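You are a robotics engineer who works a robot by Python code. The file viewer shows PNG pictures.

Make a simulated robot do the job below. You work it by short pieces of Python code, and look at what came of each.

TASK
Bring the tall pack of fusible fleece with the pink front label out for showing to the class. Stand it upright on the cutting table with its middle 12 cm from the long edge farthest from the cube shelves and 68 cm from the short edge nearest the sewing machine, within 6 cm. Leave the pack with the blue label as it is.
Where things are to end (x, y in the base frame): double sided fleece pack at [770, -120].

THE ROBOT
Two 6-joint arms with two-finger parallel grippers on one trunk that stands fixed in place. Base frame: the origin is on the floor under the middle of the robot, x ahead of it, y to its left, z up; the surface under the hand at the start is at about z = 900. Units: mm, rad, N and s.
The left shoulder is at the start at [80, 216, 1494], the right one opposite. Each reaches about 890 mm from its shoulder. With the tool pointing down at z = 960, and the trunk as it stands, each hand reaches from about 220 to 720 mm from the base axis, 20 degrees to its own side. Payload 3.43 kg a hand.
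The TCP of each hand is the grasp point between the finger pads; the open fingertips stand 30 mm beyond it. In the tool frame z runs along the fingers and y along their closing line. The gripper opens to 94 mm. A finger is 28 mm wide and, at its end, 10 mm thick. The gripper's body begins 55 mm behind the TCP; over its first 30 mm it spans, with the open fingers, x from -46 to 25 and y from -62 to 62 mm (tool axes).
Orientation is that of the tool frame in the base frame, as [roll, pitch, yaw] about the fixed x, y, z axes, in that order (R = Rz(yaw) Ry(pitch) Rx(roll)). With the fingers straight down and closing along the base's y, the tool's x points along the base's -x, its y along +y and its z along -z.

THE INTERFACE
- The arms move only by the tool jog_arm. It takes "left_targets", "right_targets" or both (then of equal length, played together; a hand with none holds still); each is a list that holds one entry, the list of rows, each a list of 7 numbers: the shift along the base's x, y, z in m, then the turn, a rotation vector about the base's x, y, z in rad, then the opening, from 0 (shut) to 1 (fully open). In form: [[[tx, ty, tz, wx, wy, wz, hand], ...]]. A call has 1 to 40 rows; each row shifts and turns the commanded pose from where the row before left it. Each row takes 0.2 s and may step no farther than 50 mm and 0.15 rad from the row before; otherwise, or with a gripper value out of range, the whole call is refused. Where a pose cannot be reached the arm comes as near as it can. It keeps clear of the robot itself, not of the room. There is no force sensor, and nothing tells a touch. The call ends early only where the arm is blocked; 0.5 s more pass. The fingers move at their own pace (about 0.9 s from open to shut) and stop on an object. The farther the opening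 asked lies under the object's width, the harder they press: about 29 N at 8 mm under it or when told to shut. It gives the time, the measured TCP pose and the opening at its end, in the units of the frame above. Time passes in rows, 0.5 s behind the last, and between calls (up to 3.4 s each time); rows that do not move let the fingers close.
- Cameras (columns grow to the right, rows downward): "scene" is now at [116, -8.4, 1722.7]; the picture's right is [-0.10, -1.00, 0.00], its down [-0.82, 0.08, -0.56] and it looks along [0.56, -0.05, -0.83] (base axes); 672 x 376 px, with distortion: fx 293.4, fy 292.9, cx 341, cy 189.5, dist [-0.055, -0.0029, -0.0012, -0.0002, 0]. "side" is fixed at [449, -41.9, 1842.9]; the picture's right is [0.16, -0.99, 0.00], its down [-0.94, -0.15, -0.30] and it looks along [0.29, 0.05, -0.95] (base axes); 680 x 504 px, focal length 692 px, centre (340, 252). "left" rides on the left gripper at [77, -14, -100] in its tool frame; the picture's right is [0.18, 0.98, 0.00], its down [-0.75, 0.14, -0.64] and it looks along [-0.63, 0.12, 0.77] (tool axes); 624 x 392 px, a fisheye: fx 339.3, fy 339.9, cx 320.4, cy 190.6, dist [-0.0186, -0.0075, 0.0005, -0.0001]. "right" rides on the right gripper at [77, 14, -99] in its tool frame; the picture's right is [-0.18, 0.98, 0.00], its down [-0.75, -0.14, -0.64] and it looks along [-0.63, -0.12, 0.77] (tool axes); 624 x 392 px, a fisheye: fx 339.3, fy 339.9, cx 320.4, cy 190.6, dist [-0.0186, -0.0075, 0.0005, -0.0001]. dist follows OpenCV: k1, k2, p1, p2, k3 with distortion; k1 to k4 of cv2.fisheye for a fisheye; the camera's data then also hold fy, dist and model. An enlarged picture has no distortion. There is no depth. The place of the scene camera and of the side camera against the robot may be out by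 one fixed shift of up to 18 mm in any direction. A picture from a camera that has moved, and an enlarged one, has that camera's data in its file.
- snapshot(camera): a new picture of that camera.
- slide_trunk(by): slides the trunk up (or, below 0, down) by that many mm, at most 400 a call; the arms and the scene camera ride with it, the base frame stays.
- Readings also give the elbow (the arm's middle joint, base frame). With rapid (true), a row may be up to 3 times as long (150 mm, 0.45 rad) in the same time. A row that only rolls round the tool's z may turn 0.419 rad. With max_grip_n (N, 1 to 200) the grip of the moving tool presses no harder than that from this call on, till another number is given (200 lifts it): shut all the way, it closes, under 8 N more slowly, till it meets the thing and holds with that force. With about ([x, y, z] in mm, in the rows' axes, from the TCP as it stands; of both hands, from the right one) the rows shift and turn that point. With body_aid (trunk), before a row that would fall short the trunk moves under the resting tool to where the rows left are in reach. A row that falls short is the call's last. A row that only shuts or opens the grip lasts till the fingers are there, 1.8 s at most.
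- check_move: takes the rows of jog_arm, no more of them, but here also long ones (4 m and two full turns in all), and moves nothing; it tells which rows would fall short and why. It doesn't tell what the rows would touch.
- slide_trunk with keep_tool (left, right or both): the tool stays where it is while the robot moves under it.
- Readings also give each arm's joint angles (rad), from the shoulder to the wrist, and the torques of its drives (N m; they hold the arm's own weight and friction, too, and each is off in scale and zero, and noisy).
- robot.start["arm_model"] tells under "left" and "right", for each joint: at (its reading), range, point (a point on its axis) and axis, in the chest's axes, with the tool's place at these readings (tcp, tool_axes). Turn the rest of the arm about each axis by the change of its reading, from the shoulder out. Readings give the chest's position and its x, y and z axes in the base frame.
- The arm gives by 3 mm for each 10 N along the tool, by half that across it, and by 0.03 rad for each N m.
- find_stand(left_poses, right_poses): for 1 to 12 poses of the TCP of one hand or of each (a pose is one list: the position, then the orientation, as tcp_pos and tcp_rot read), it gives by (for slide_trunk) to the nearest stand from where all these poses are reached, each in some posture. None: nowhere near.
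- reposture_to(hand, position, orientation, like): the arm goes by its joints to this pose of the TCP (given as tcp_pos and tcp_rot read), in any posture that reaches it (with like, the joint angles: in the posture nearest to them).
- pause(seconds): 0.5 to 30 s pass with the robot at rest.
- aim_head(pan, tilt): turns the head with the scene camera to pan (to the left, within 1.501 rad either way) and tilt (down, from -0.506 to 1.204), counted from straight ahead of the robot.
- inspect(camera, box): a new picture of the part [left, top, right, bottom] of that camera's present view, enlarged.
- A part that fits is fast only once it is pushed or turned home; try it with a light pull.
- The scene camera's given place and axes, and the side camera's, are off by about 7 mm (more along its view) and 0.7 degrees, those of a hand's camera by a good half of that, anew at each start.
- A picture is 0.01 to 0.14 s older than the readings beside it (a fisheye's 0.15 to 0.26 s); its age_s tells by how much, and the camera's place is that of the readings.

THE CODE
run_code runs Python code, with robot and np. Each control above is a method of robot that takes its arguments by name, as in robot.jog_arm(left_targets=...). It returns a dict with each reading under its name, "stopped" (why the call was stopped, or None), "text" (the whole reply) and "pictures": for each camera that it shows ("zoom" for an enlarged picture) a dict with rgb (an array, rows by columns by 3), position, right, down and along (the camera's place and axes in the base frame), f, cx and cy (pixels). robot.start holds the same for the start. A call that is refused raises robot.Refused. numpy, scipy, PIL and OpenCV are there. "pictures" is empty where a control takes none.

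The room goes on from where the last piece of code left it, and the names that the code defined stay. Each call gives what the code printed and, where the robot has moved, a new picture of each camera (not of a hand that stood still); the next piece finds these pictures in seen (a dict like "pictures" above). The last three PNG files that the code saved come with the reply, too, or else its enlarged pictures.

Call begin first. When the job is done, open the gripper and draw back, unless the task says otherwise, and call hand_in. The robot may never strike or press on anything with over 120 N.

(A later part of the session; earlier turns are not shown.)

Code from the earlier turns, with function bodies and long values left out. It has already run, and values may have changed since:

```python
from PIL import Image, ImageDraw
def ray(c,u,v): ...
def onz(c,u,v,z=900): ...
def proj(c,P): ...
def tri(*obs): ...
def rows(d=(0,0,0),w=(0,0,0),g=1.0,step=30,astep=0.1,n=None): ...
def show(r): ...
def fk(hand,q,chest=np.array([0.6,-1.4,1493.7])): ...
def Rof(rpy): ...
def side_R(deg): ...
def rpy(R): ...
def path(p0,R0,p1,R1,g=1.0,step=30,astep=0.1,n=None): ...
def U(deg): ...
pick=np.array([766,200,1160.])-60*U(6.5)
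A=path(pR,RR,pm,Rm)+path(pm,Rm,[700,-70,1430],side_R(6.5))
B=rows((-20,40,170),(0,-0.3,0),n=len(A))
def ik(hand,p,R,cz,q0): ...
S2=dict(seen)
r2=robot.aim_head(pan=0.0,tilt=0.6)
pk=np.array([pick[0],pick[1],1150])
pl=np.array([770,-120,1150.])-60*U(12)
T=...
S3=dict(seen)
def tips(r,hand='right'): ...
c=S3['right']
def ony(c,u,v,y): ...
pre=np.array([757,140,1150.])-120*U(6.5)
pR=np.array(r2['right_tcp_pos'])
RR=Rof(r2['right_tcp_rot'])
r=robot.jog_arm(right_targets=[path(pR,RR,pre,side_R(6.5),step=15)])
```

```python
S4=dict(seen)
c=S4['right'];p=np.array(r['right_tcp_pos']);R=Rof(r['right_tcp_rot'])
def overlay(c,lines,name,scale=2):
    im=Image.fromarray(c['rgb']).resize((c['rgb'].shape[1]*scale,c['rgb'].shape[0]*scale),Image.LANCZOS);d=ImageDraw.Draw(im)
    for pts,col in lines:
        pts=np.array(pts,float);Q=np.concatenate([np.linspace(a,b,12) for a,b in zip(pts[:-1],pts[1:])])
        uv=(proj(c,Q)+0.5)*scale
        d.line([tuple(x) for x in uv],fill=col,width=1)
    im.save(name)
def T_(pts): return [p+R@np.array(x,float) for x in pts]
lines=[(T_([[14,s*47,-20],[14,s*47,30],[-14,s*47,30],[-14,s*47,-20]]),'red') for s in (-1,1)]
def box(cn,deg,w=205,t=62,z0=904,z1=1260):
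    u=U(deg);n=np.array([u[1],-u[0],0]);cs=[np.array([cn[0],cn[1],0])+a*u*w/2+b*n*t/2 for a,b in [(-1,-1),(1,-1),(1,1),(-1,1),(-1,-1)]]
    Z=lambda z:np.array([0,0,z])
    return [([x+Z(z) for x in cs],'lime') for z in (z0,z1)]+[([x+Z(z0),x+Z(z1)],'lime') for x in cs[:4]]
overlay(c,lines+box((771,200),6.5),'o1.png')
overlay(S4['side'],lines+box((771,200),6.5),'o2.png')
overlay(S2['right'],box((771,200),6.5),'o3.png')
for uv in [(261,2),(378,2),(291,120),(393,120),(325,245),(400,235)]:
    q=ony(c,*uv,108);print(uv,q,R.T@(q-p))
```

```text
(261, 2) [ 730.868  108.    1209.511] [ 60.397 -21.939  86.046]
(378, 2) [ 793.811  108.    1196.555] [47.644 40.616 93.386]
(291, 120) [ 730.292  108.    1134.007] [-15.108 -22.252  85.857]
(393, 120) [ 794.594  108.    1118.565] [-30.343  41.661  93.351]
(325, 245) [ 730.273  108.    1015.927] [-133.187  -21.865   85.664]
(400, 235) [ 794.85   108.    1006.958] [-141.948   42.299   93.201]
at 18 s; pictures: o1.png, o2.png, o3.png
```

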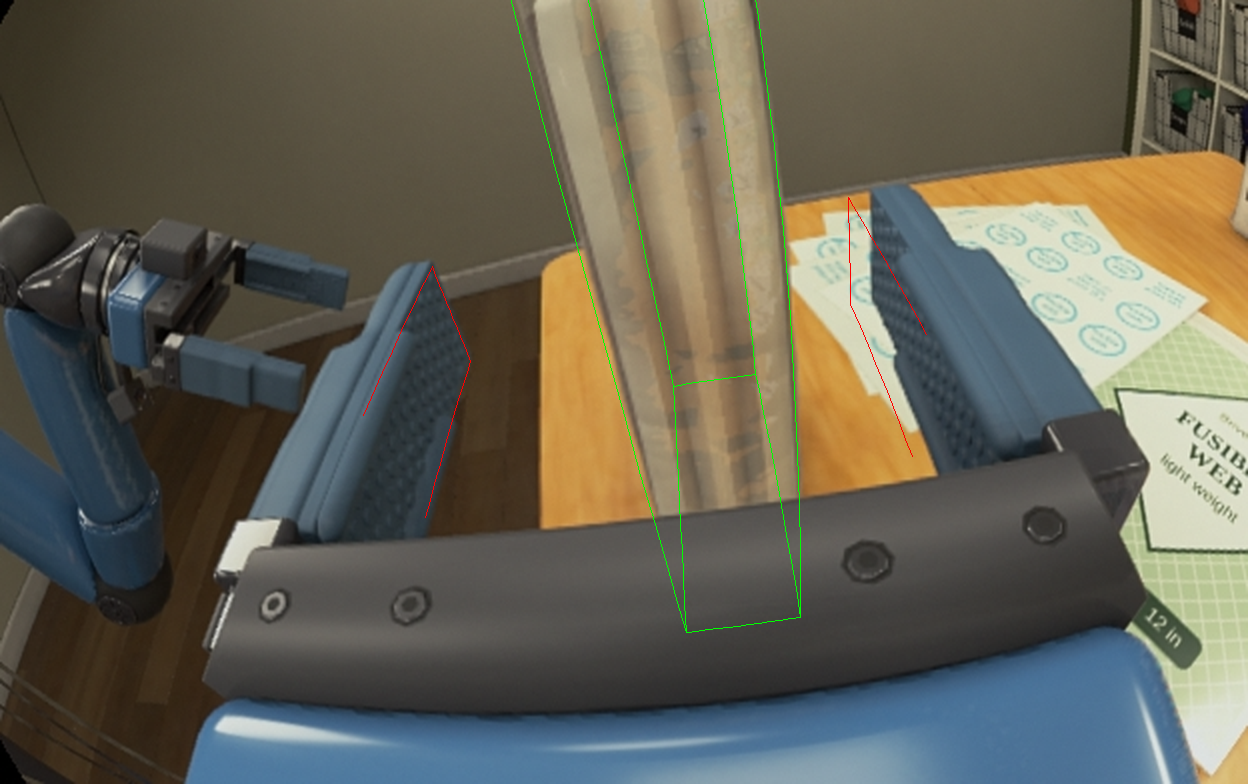

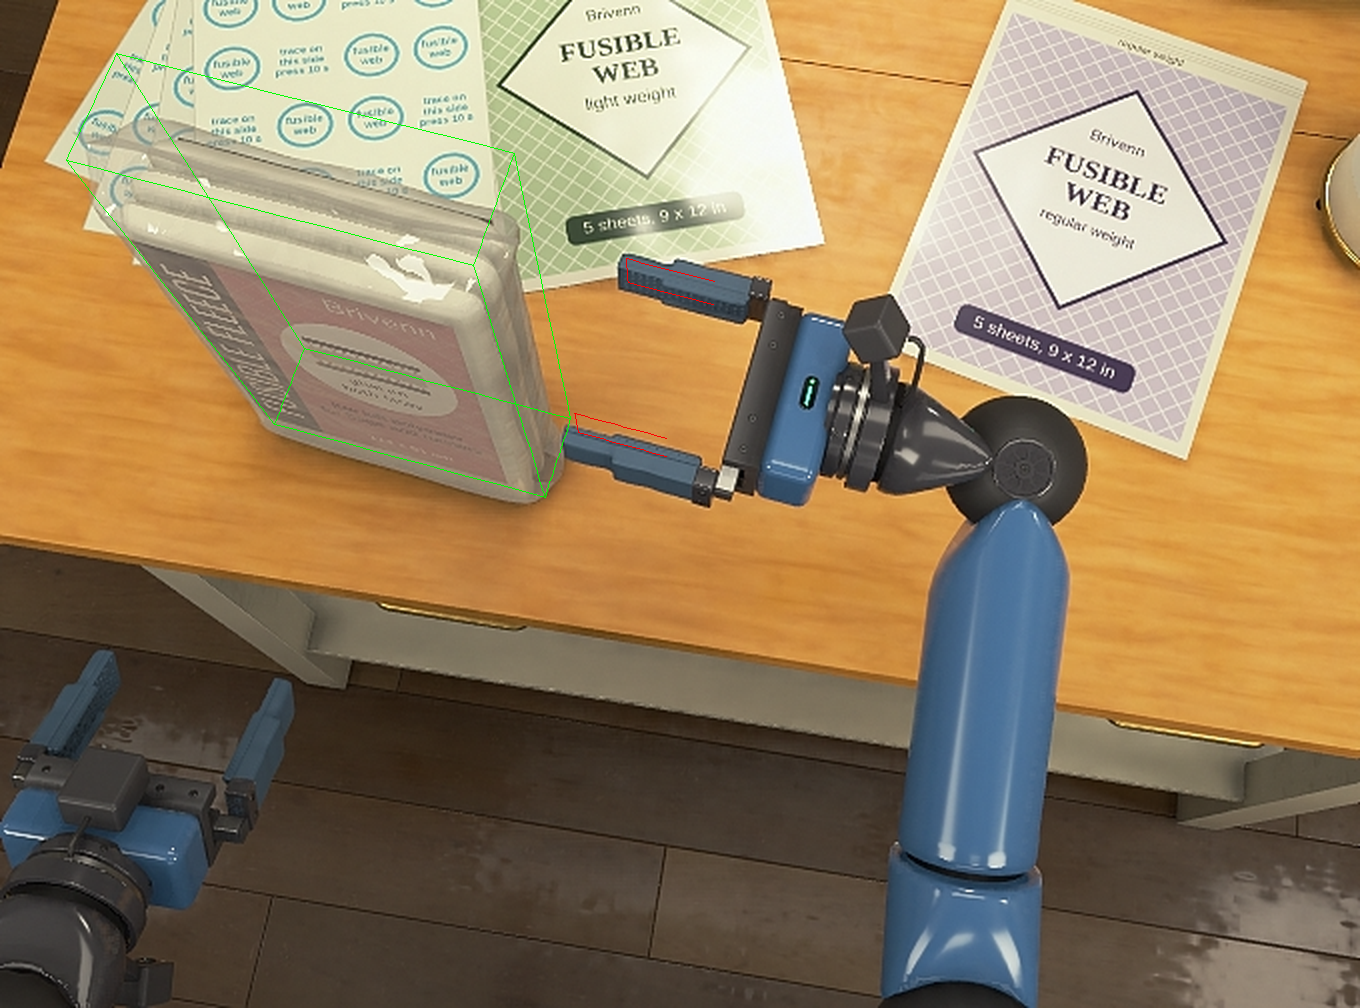

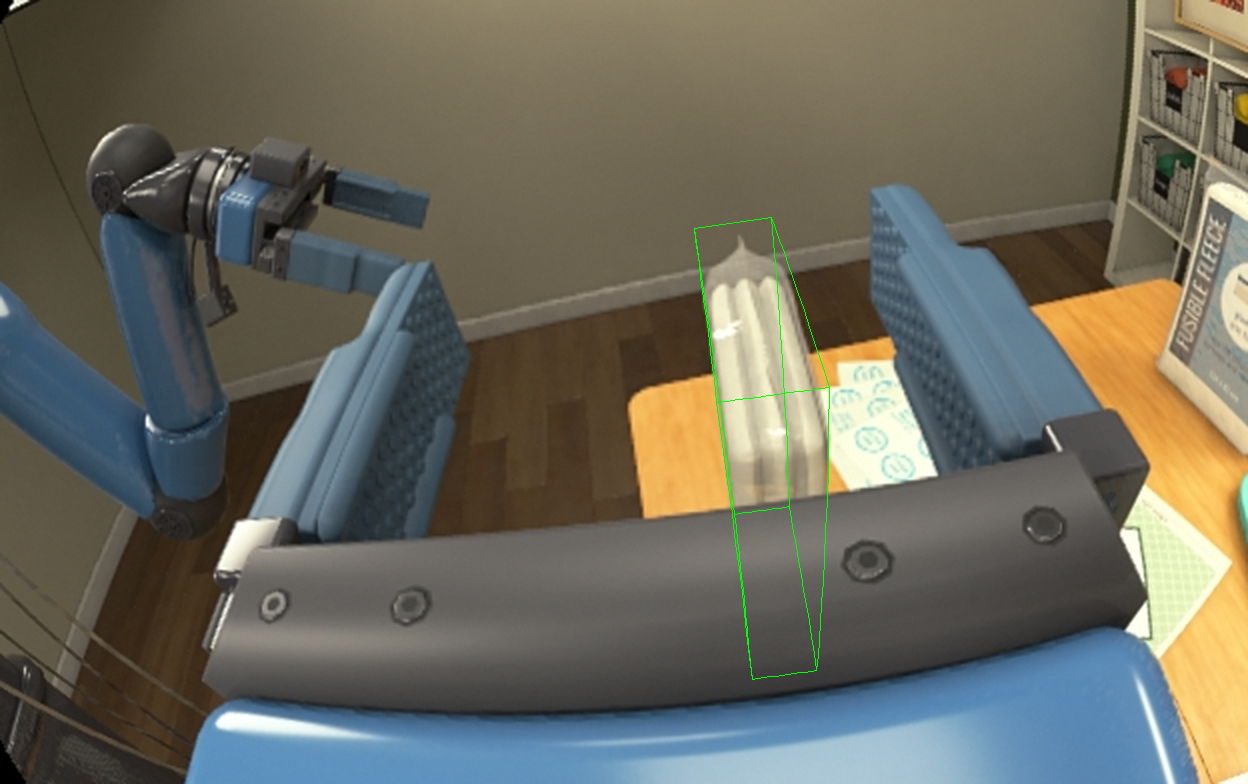

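```python
n65=side_R(6.5)[:,1]
g0=np.array([771,200,1140.])-62*U(6.5)
p=np.array(r['right_tcp_pos']);R=Rof(r['right_tcp_rot'])
A=path(p,R,g0-115*U(6.5),side_R(6.5),step=8)+rows(60*U(6.5),step=12)
print(g0,robot.check_move(right_targets=[A+rows(60*U(6.5),step=12)+rows((0,0,40))])['text'])
r=robot.jog_arm(right_targets=[A]);show(r)
z=robot.inspect(camera='side',box=[170,80,400,280])
```

```text
[ 763.981  138.399 1140.   ] every row is in reach
stopped None
clock 20.0
left_tcp_pos [526.3, 254.7, 1057.9]
left_tcp_rot [3.139, 1.0, 3.138]
left_grip_width 94.3
left_joint angles [0.143, 0.298, 0.0, 2.529, 0.126, -1.829, -0.047]
right_tcp_pos [758.9, 84.0, 1141.2]
right_tcp_rot [-2.79, -1.565, 1.111]
right_grip_width 93.9
right_joint angles [-0.145, 1.157, 0.0, 0.654, 1.504, -1.328, 1.822]
chest position [-0.3, 1.5, 1215.7]
at 20 s; pictures: scene, right, side, 036_zoom.png
```

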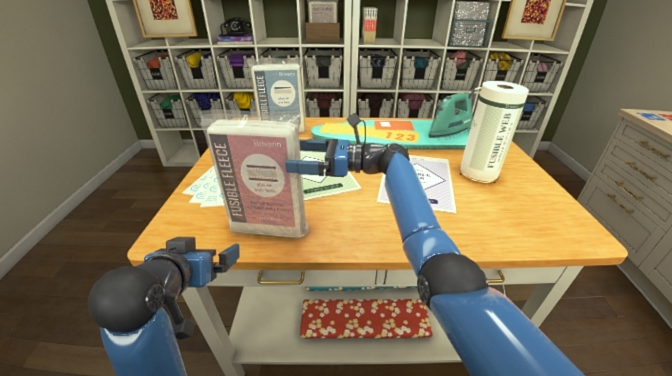

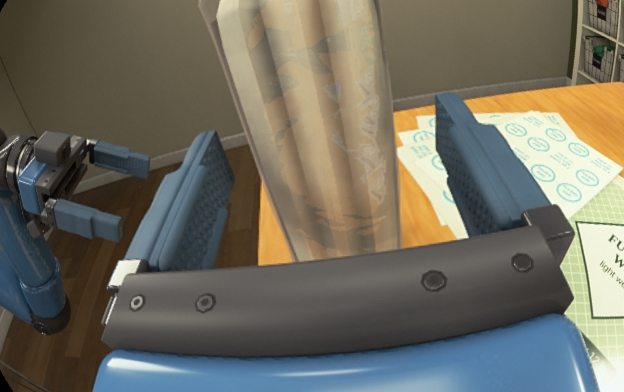

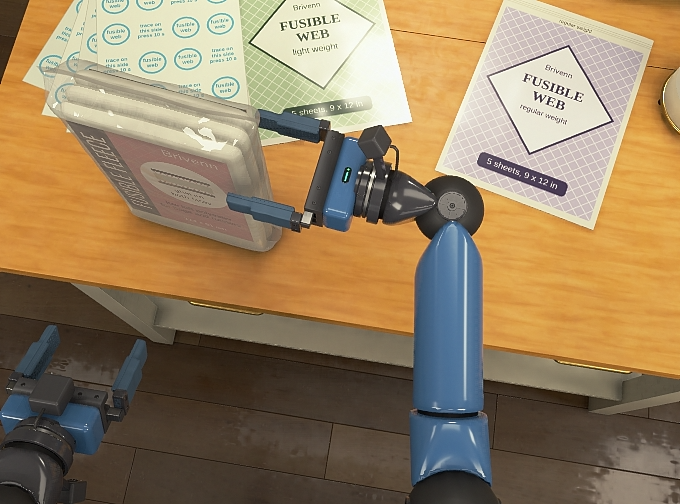

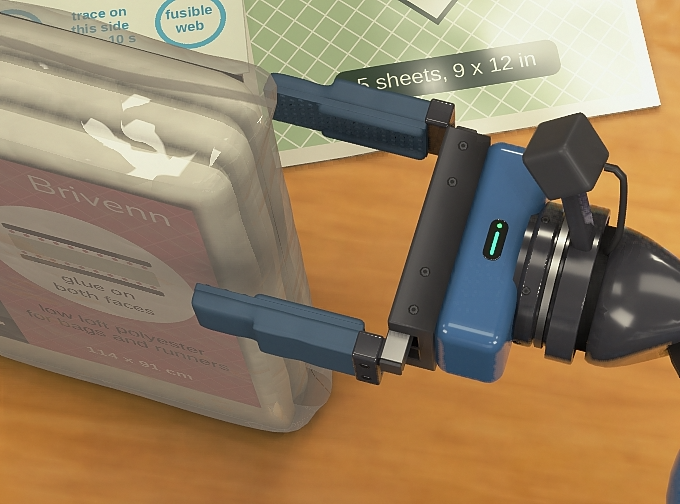

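```python
r=robot.jog_arm(right_targets=[rows(-2.5*n65+53*U(6.5),step=10)]);show(r)
z=robot.inspect(camera='side',box=[150,70,380,270])
```

```text
stopped None
clock 21.7
left_tcp_pos [526.3, 254.6, 1058.0]
left_tcp_rot [3.139, 1.0, 3.138]
left_grip_width 94.3
left_joint angles [0.143, 0.298, 0.0, 2.529, 0.126, -1.829, -0.047]
right_tcp_pos [763.3, 135.6, 1140.8]
right_tcp_rot [-2.727, -1.565, 1.05]
right_grip_width 93.9
right_joint angles [-0.22, 1.285, 0.0, 0.386, 1.531, -1.244, 1.681]
chest position [-0.4, 1.3, 1215.7]
at 22 s; pictures: scene, right, side, 039_zoom.png
```

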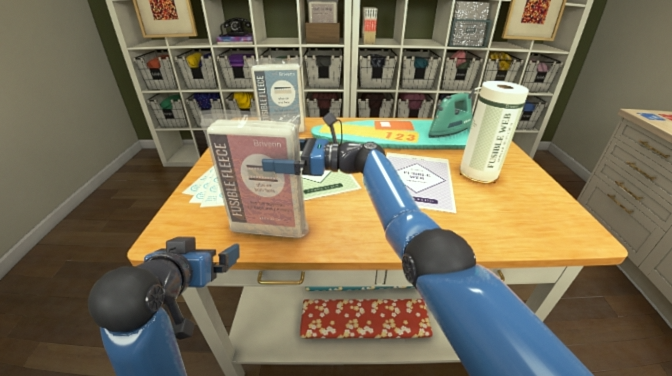

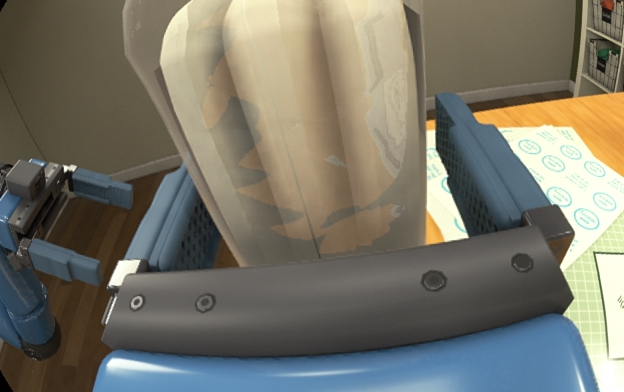

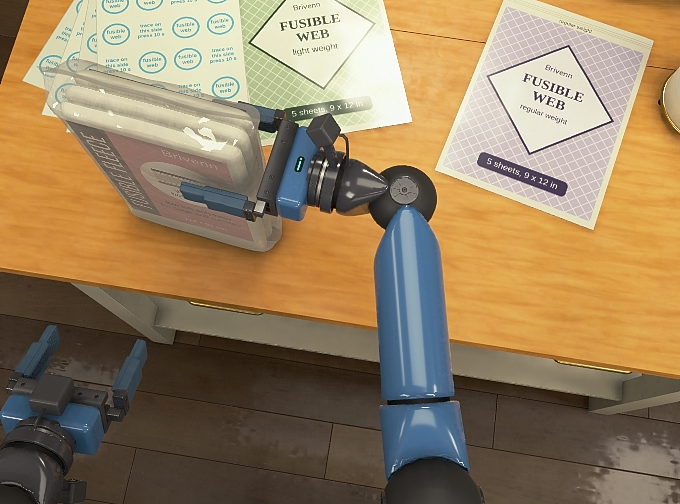

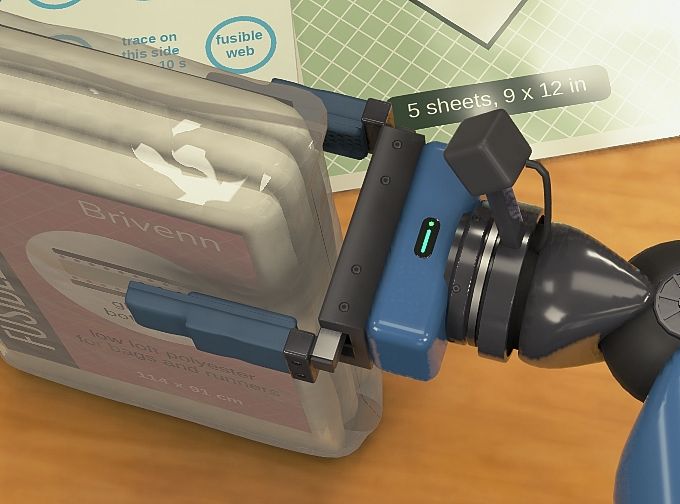

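```python
S5=dict(seen)
r=robot.jog_arm(right_targets=[[[0,0,0,0,0,0,g] for g in (0.88,0.8,0.73,0.67,0.61,0.55,0.48,0.4,0.0,0.0)]]);show(r)
print(r['right_joint torques'])
```

```text
stopped None
clock 25.4
left_tcp_pos [526.3, 254.4, 1058.1]
left_tcp_rot [3.139, 1.0, 3.138]
left_grip_width 94.3
left_joint angles [0.143, 0.298, 0.0, 2.529, 0.127, -1.829, -0.047]
right_tcp_pos [764.1, 136.6, 1140.4]
right_tcp_rot [2.93, -1.564, 1.673]
right_grip_width 47.7
right_joint angles [-0.222, 1.271, 0.0, 0.415, 1.524, -1.244, 1.693]
chest position [-0.4, 1.1, 1215.7]
[0.05, 19.2, 0.39, 3.81, 1.42, -0.27, -0.39]
at 25 s; pictures: scene, right, side
```

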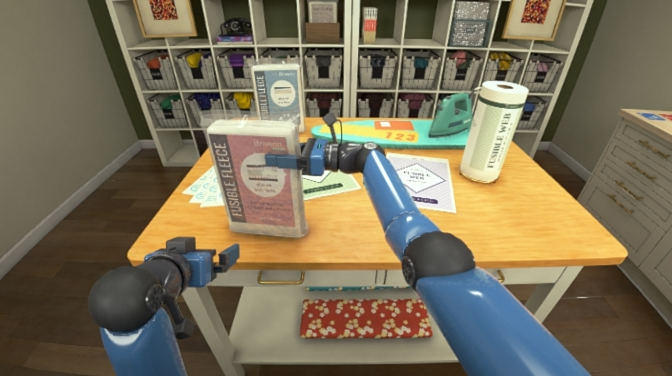

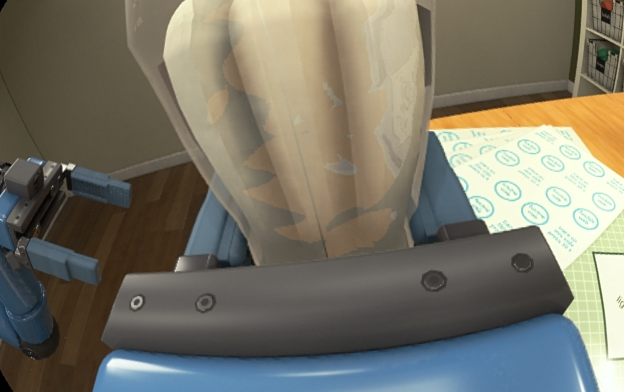

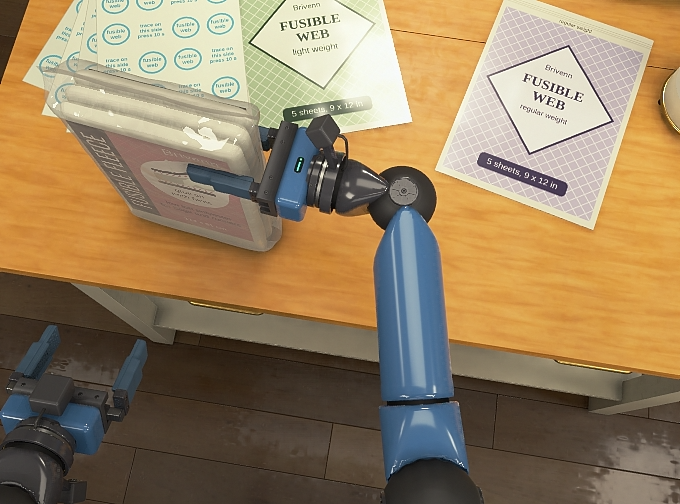

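```python
S6=dict(seen);rg=r
r=robot.jog_arm(right_targets=[rows((0,0,30),g=0,step=5)]);show(r)
print(Rof(r['right_tcp_rot']),r['right_joint torques'])
robot.snapshot(camera='left')
```

```text
stopped None
clock 26.9
left_tcp_pos [526.5, 254.6, 1057.9]
left_tcp_rot [3.139, 1.0, 3.138]
left_grip_width 94.3
left_joint angles [0.143, 0.298, 0.0, 2.529, 0.127, -1.829, -0.047]
right_tcp_pos [763.3, 136.2, 1171.5]
right_tcp_rot [2.997, -1.563, 1.608]
right_grip_width 47.1
right_joint angles [-0.22, 1.281, 0.0, 0.485, 1.497, -1.25, 1.778]
chest position [0.9, 0.1, 1215.6]
[[-0.     0.994  0.107]
 [ 0.008 -0.107  0.994]
 [ 1.     0.001 -0.008]] [0.2, 19.73, 0.42, 4.31, 2.11, -0.03, -0.36]
at 27 s; pictures: scene, right, side
```

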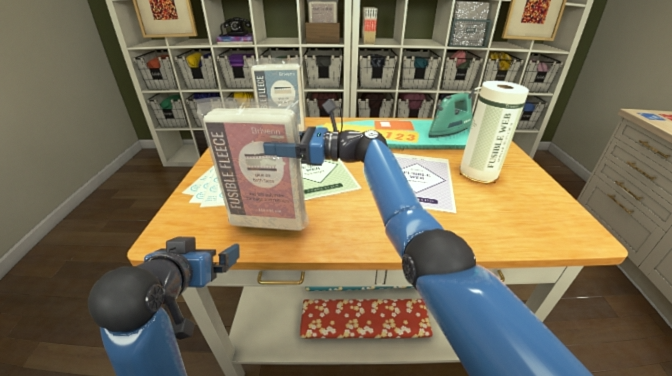

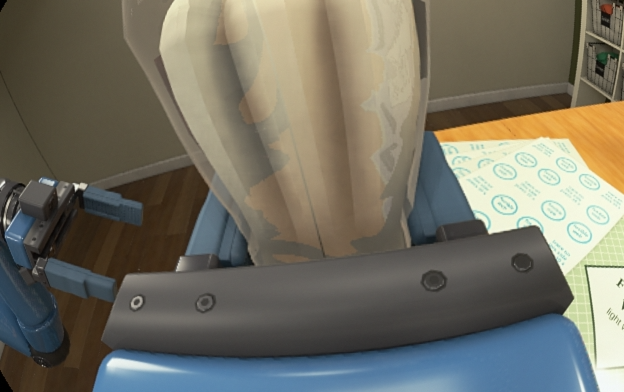

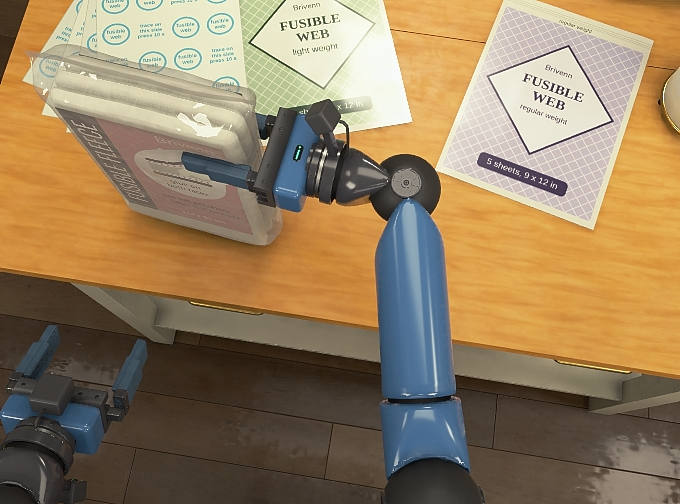

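```python
p=np.array(r['right_tcp_pos']);R=Rof(r['right_tcp_rot'])
tgt=np.array([770,-120,1172.])-64*U(11)
A=path(p,R,tgt,side_R(11),g=0,n=26)
print(robot.check_move(right_targets=[A+rows((0,0,-33),g=0)+rows(-120*U(11),g=1)])['text'])
r=robot.jog_arm(right_targets=[A]);show(r)
print(Rof(r['right_tcp_rot']))
```

```text
every row is in reach
stopped None
clock 32.7
left_tcp_pos [526.5, 254.4, 1057.9]
left_tcp_rot [3.139, 1.0, 3.138]
left_grip_width 94.3
left_joint angles [0.143, 0.298, 0.0, 2.529, 0.127, -1.829, -0.047]
right_tcp_pos [758.1, -184.0, 1170.9]
right_tcp_rot [-0.36, -1.564, -1.411]
right_grip_width 47.3
right_joint angles [0.26, 1.155, 0.0, 0.744, 1.595, -1.625, 1.902]
chest position [1.0, -0.1, 1215.6]
[[ 0.001  0.98   0.199]
 [-0.007 -0.199  0.98 ]
 [ 1.    -0.002  0.006]]
at 33 s; pictures: scene, right, side
```

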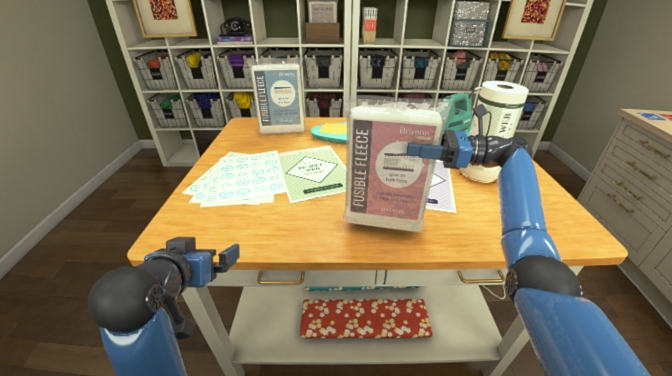

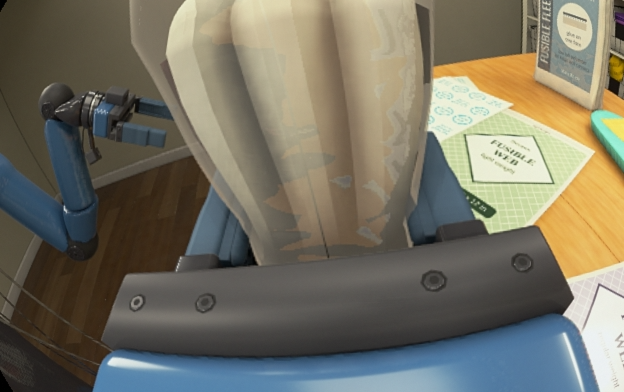

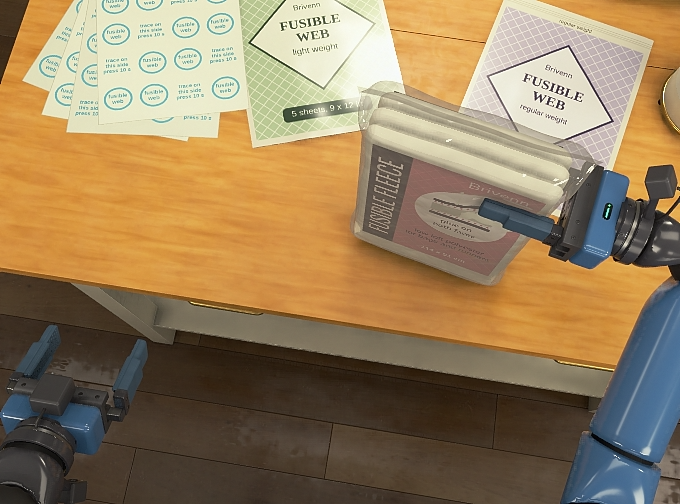

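```python
r=robot.jog_arm(right_targets=[rows((0,0,-24),g=0,step=5)+rows((0,0,-7.5),g=0,step=2)]);show(r)
print(Rof(r['right_tcp_rot']),r['right_joint torques'])
z=robot.inspect(camera='scene',box=[310,85,510,255])
```

```text
stopped None
clock 34.9
left_tcp_pos [526.1, 254.4, 1058.1]
left_tcp_rot [3.139, 1.0, 3.138]
left_grip_width 94.3
left_joint angles [0.143, 0.298, 0.0, 2.529, 0.127, -1.829, -0.047]
right_tcp_pos [758.0, -182.9, 1140.0]
right_tcp_rot [-0.18, -1.562, -1.59]
right_grip_width 47.3
right_joint angles [0.26, 1.117, 0.0, 0.723, 1.595, -1.625, 1.841]
chest position [0.5, -0.2, 1215.6]
[[-0.     0.98   0.198]
 [-0.009 -0.198  0.98 ]
 [ 1.    -0.002  0.009]] [0.11, 17.35, 0.42, 2.96, 1.25, -0.24, -0.4]
at 35 s; pictures: scene, right, side, 050_zoom.png
```

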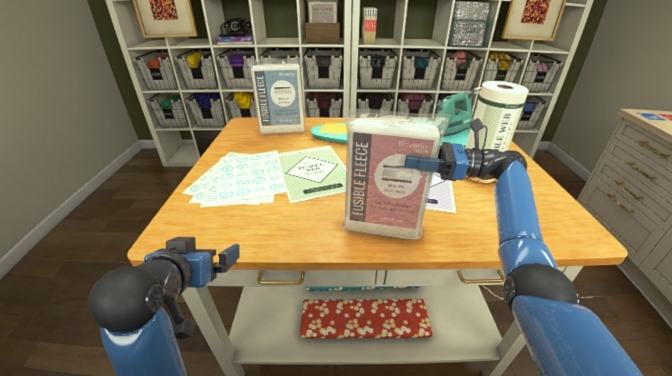

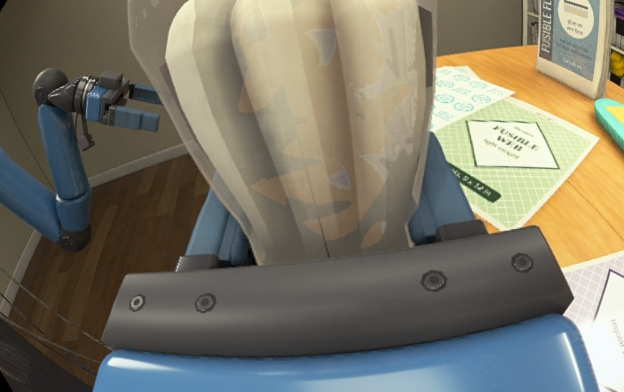

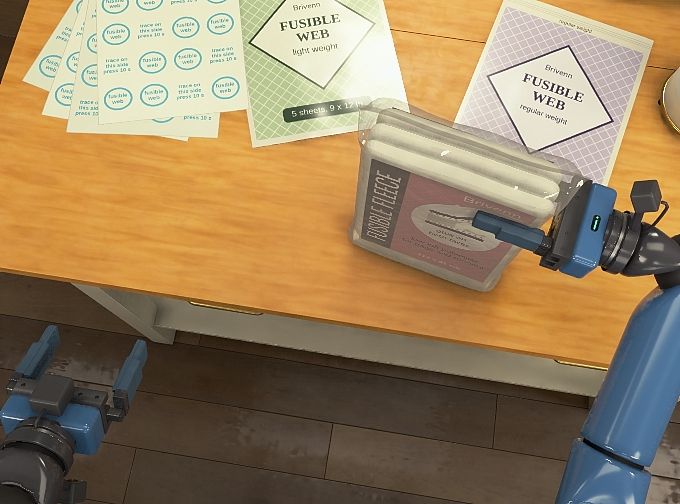

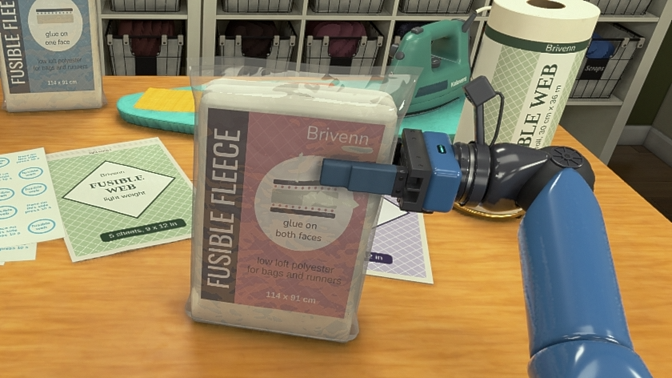

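```python
r=robot.jog_arm(right_targets=[[[0,0,0,0,0,0,g] for g in (0.46,0.52,0.57,0.62,0.67,0.72,0.8,0.9,1.0,1.0)]]);show(r)
r=robot.pause(seconds=1.0)
```

```text
stopped None
clock 37.5
left_tcp_pos [526.3, 254.4, 1058.0]
left_tcp_rot [3.139, 1.0, 3.138]
left_grip_width 94.3
left_joint angles [0.143, 0.298, 0.0, 2.529, 0.127, -1.829, -0.047]
right_tcp_pos [758.2, -182.7, 1139.6]
right_tcp_rot [-0.608, -1.565, -1.161]
right_grip_width 93.5
right_joint angles [0.258, 1.117, 0.0, 0.724, 1.592, -1.625, 1.847]
chest position [0.7, -0.1, 1215.6]
at 39 s; pictures: scene, right, side
```

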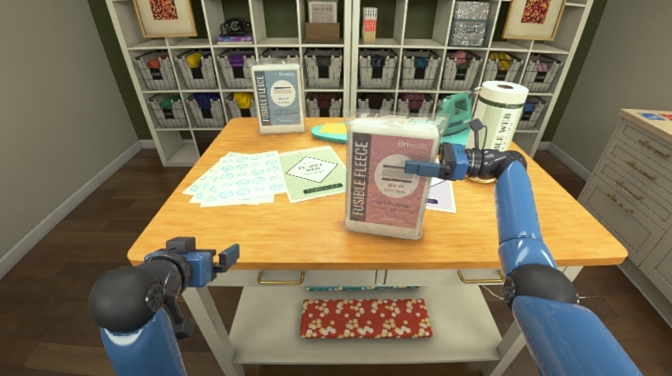

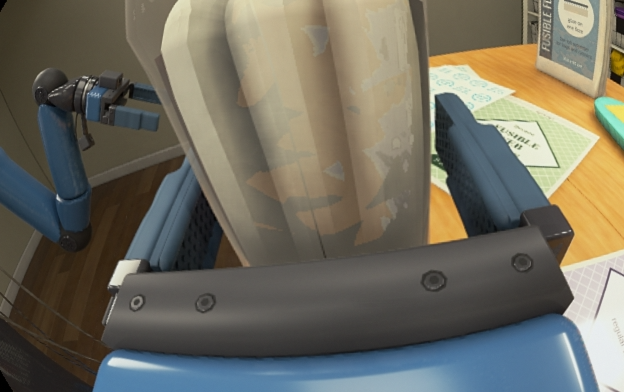

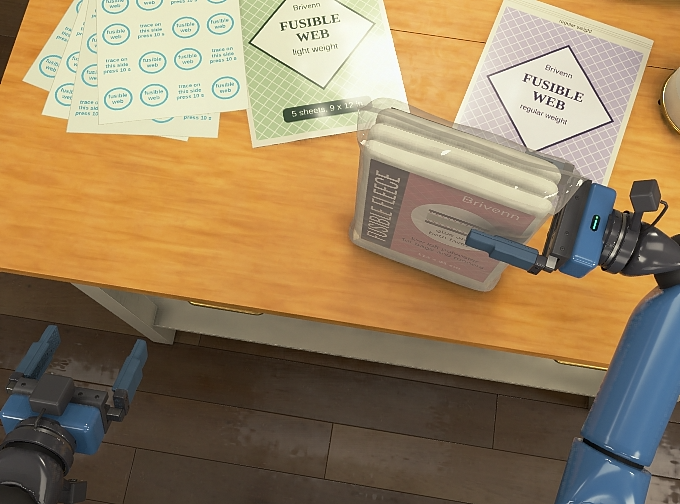

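```python
r=robot.jog_arm(right_targets=[rows(-115*U(11.3),step=12)]);show(r)
```

```text
stopped None
clock 40.9
left_tcp_pos [526.2, 254.2, 1058.1]
left_tcp_rot [3.139, 1.0, 3.138]
left_grip_width 94.3
left_joint angles [0.143, 0.298, 0.0, 2.529, 0.127, -1.829, -0.047]
right_tcp_pos [735.0, -297.9, 1138.9]
right_tcp_rot [-0.609, -1.565, -1.165]
right_grip_width 93.5
right_joint angles [0.431, 1.244, 0.0, 0.452, 1.607, -1.799, 1.707]
chest position [0.6, -0.4, 1215.6]
at 41 s; pictures: scene, right, side
```

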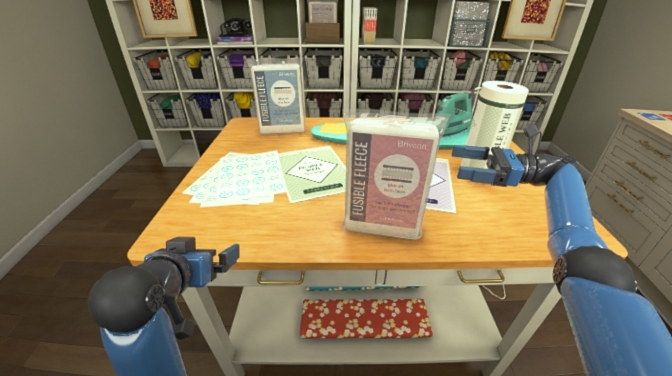

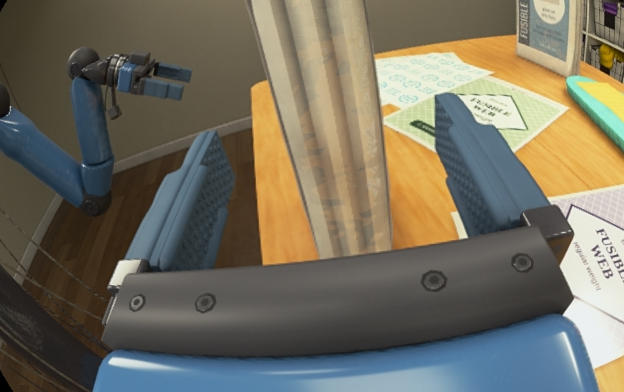

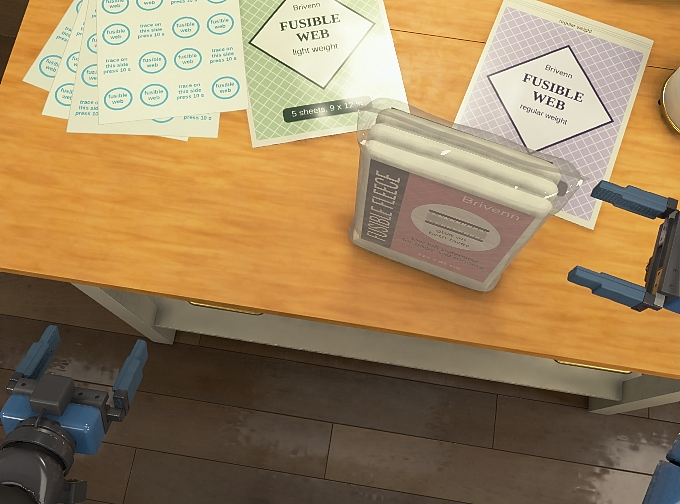

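```python
p=np.array(r['right_tcp_pos']);R=Rof(r['right_tcp_rot'])
A=path(p,R,[590,-370,1200],side_R(35),step=15)
c=robot.check_move(right_targets=[A]);print(c['text'])
if 'every row' in c['text']:
    r=robot.jog_arm(right_targets=[A]);show(r)
robot.pause(seconds=2)
sd=robot.snapshot(camera='side')['pictures']['side'];sc=robot.snapshot(camera='scene')['pictures']['scene'];rc=robot.snapshot(camera='right')['pictures']['right']
a,b=onz(sd,351,245,904),onz(sd,490,294,904);m=(a+b)/2;u=(a-b)/np.linalg.norm(a-b);cn=m+30*np.array([u[1],-u[0],0])
print('front bottom corners',a,b,'centre',cn)
print('near edge',onz(sd,300,313,904),onz(sd,500,349,904),onz(sd,0,267,904))
print('scene: left edge',onz(sc,150,224,904),onz(sc,200,156,904),'right edge',onz(sc,600,223,904),'pack',onz(sc,345,231,904),onz(sc,421,240,904),'near',onz(sc,380,264,904))
overlay(rc,box((770,-120),11.3,z1=1225),'o1.png');overlay(sd,box((770,-120),11.3,z1=1225),'o2.png')
```

```text
every row is in reach
stopped None
clock 43.7
left_tcp_pos [525.9, 254.3, 1058.3]
left_tcp_rot [3.139, 1.0, 3.138]
left_grip_width 94.3
left_joint angles [0.143, 0.298, 0.0, 2.529, 0.127, -1.829, -0.047]
right_tcp_pos [588.0, -369.3, 1202.1]
right_tcp_rot [0.444, -1.566, -2.622]
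right_grip_width 93.5
right_joint angles [0.689, 0.763, 0.0, 1.693, 1.637, -1.621, 2.456]
chest position [-1.1, 0.1, 1215.3]
front bottom corners [751.428  -8.475 904.   ] [ 711.71  -210.971  904.   ] centre [ 761.008 -115.497  904.   ]
near edge [642.479  45.68  904.   ] [ 637.137 -231.882  904.   ] [639.459 475.282 904.   ]
scene: left edge [798.754 580.345 904.   ] [1238.699  599.675  904.   ] right edge [ 797.805 -808.924  904.   ] pack [772.404 -11.992 904.   ] [ 734.287 -224.348  904.   ] near [647.863 -99.882 904.   ]
at 46 s; pictures: scene, right, side, o1.png, o2.png
```

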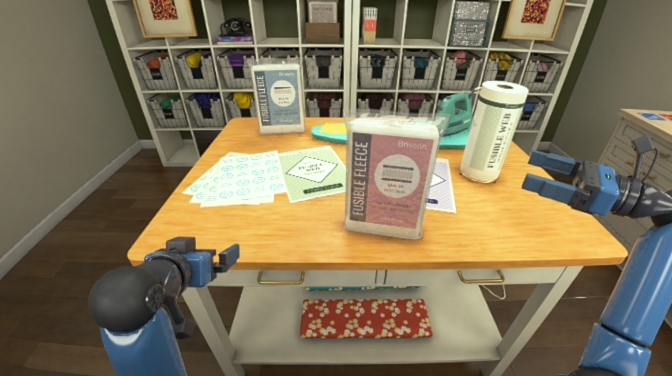

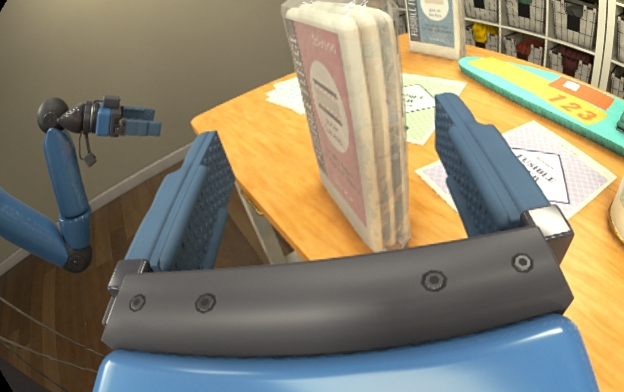

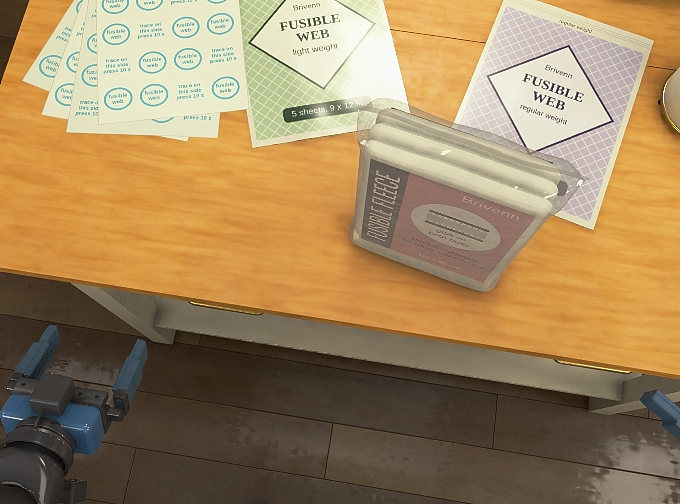

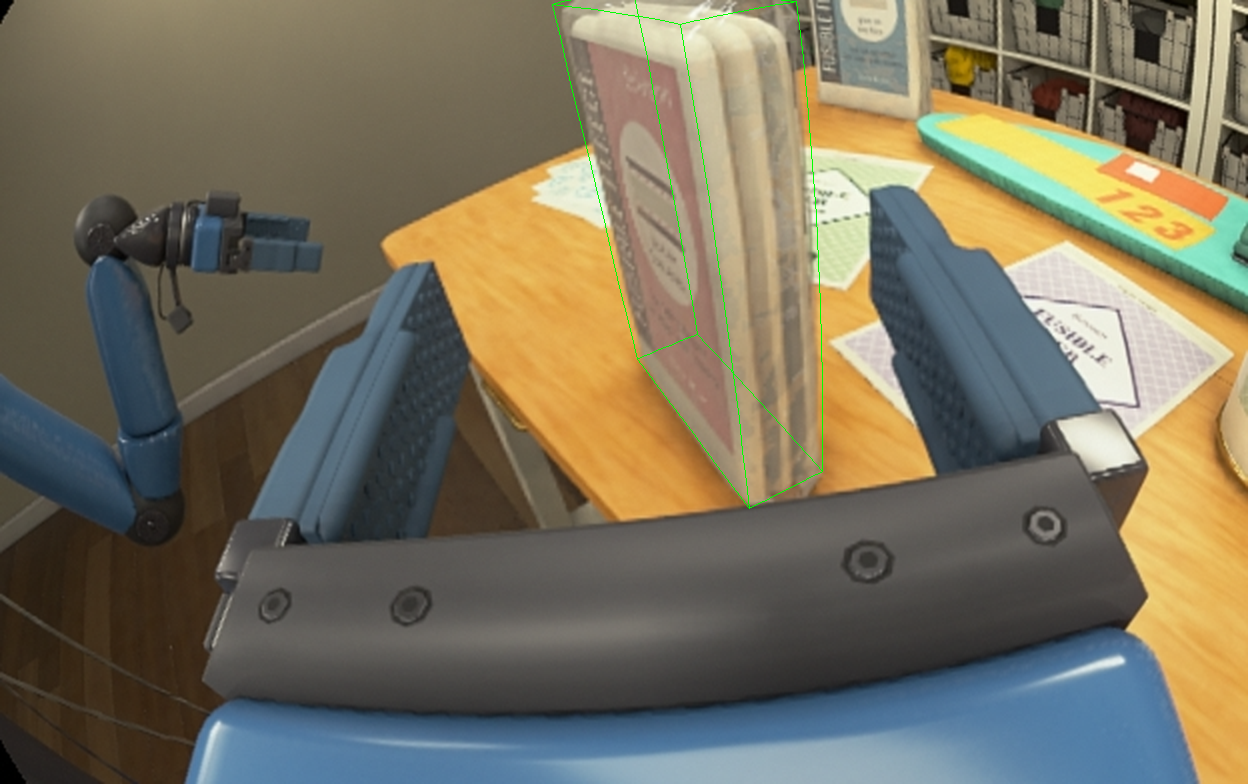

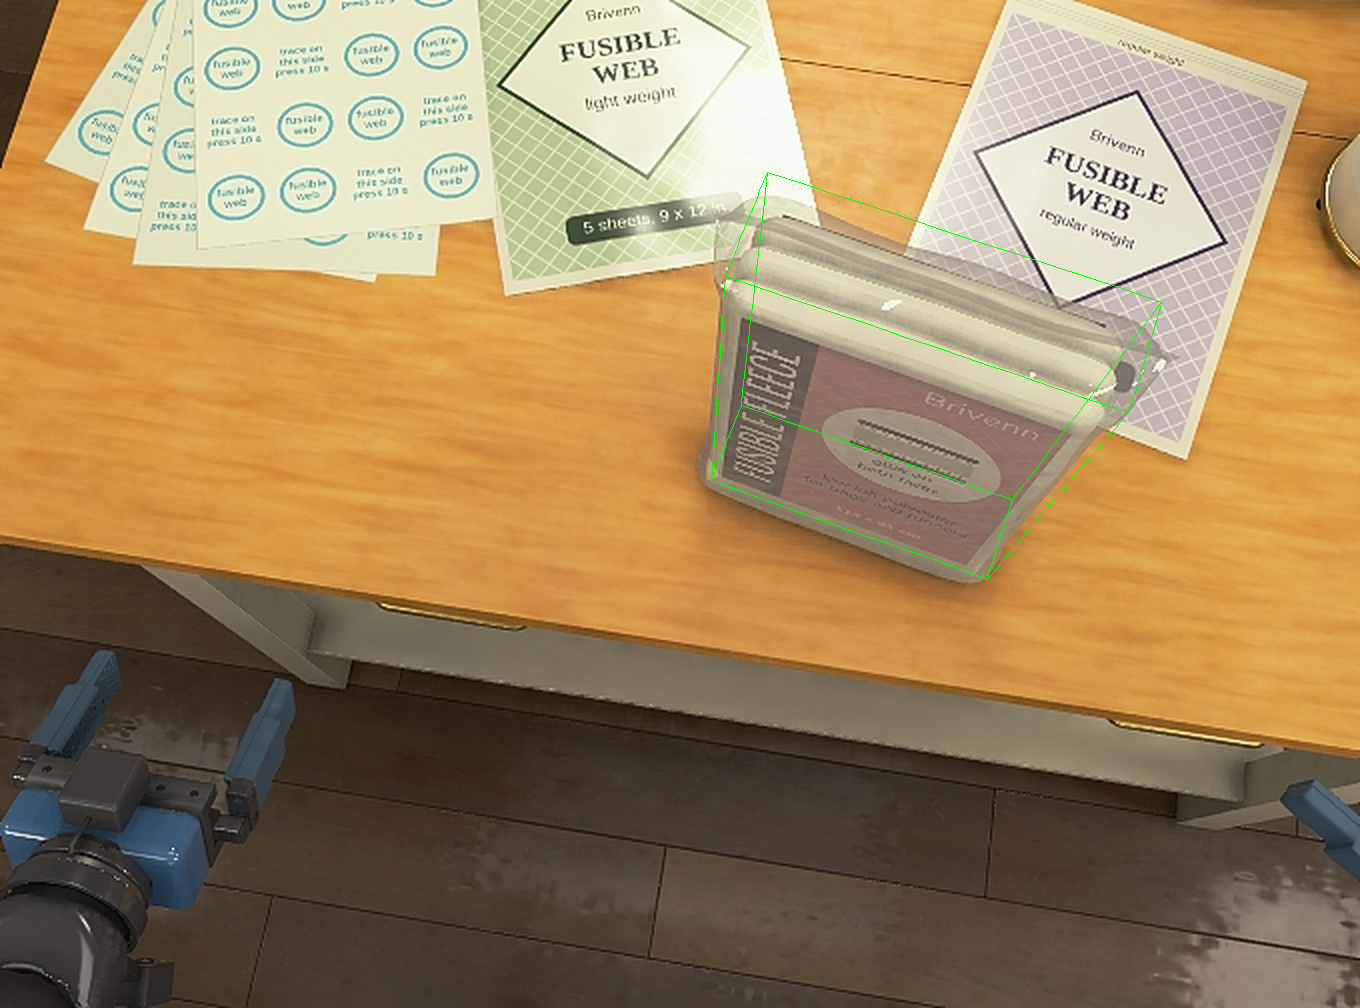

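Request:
hand_in()

```text
Handed in.
```

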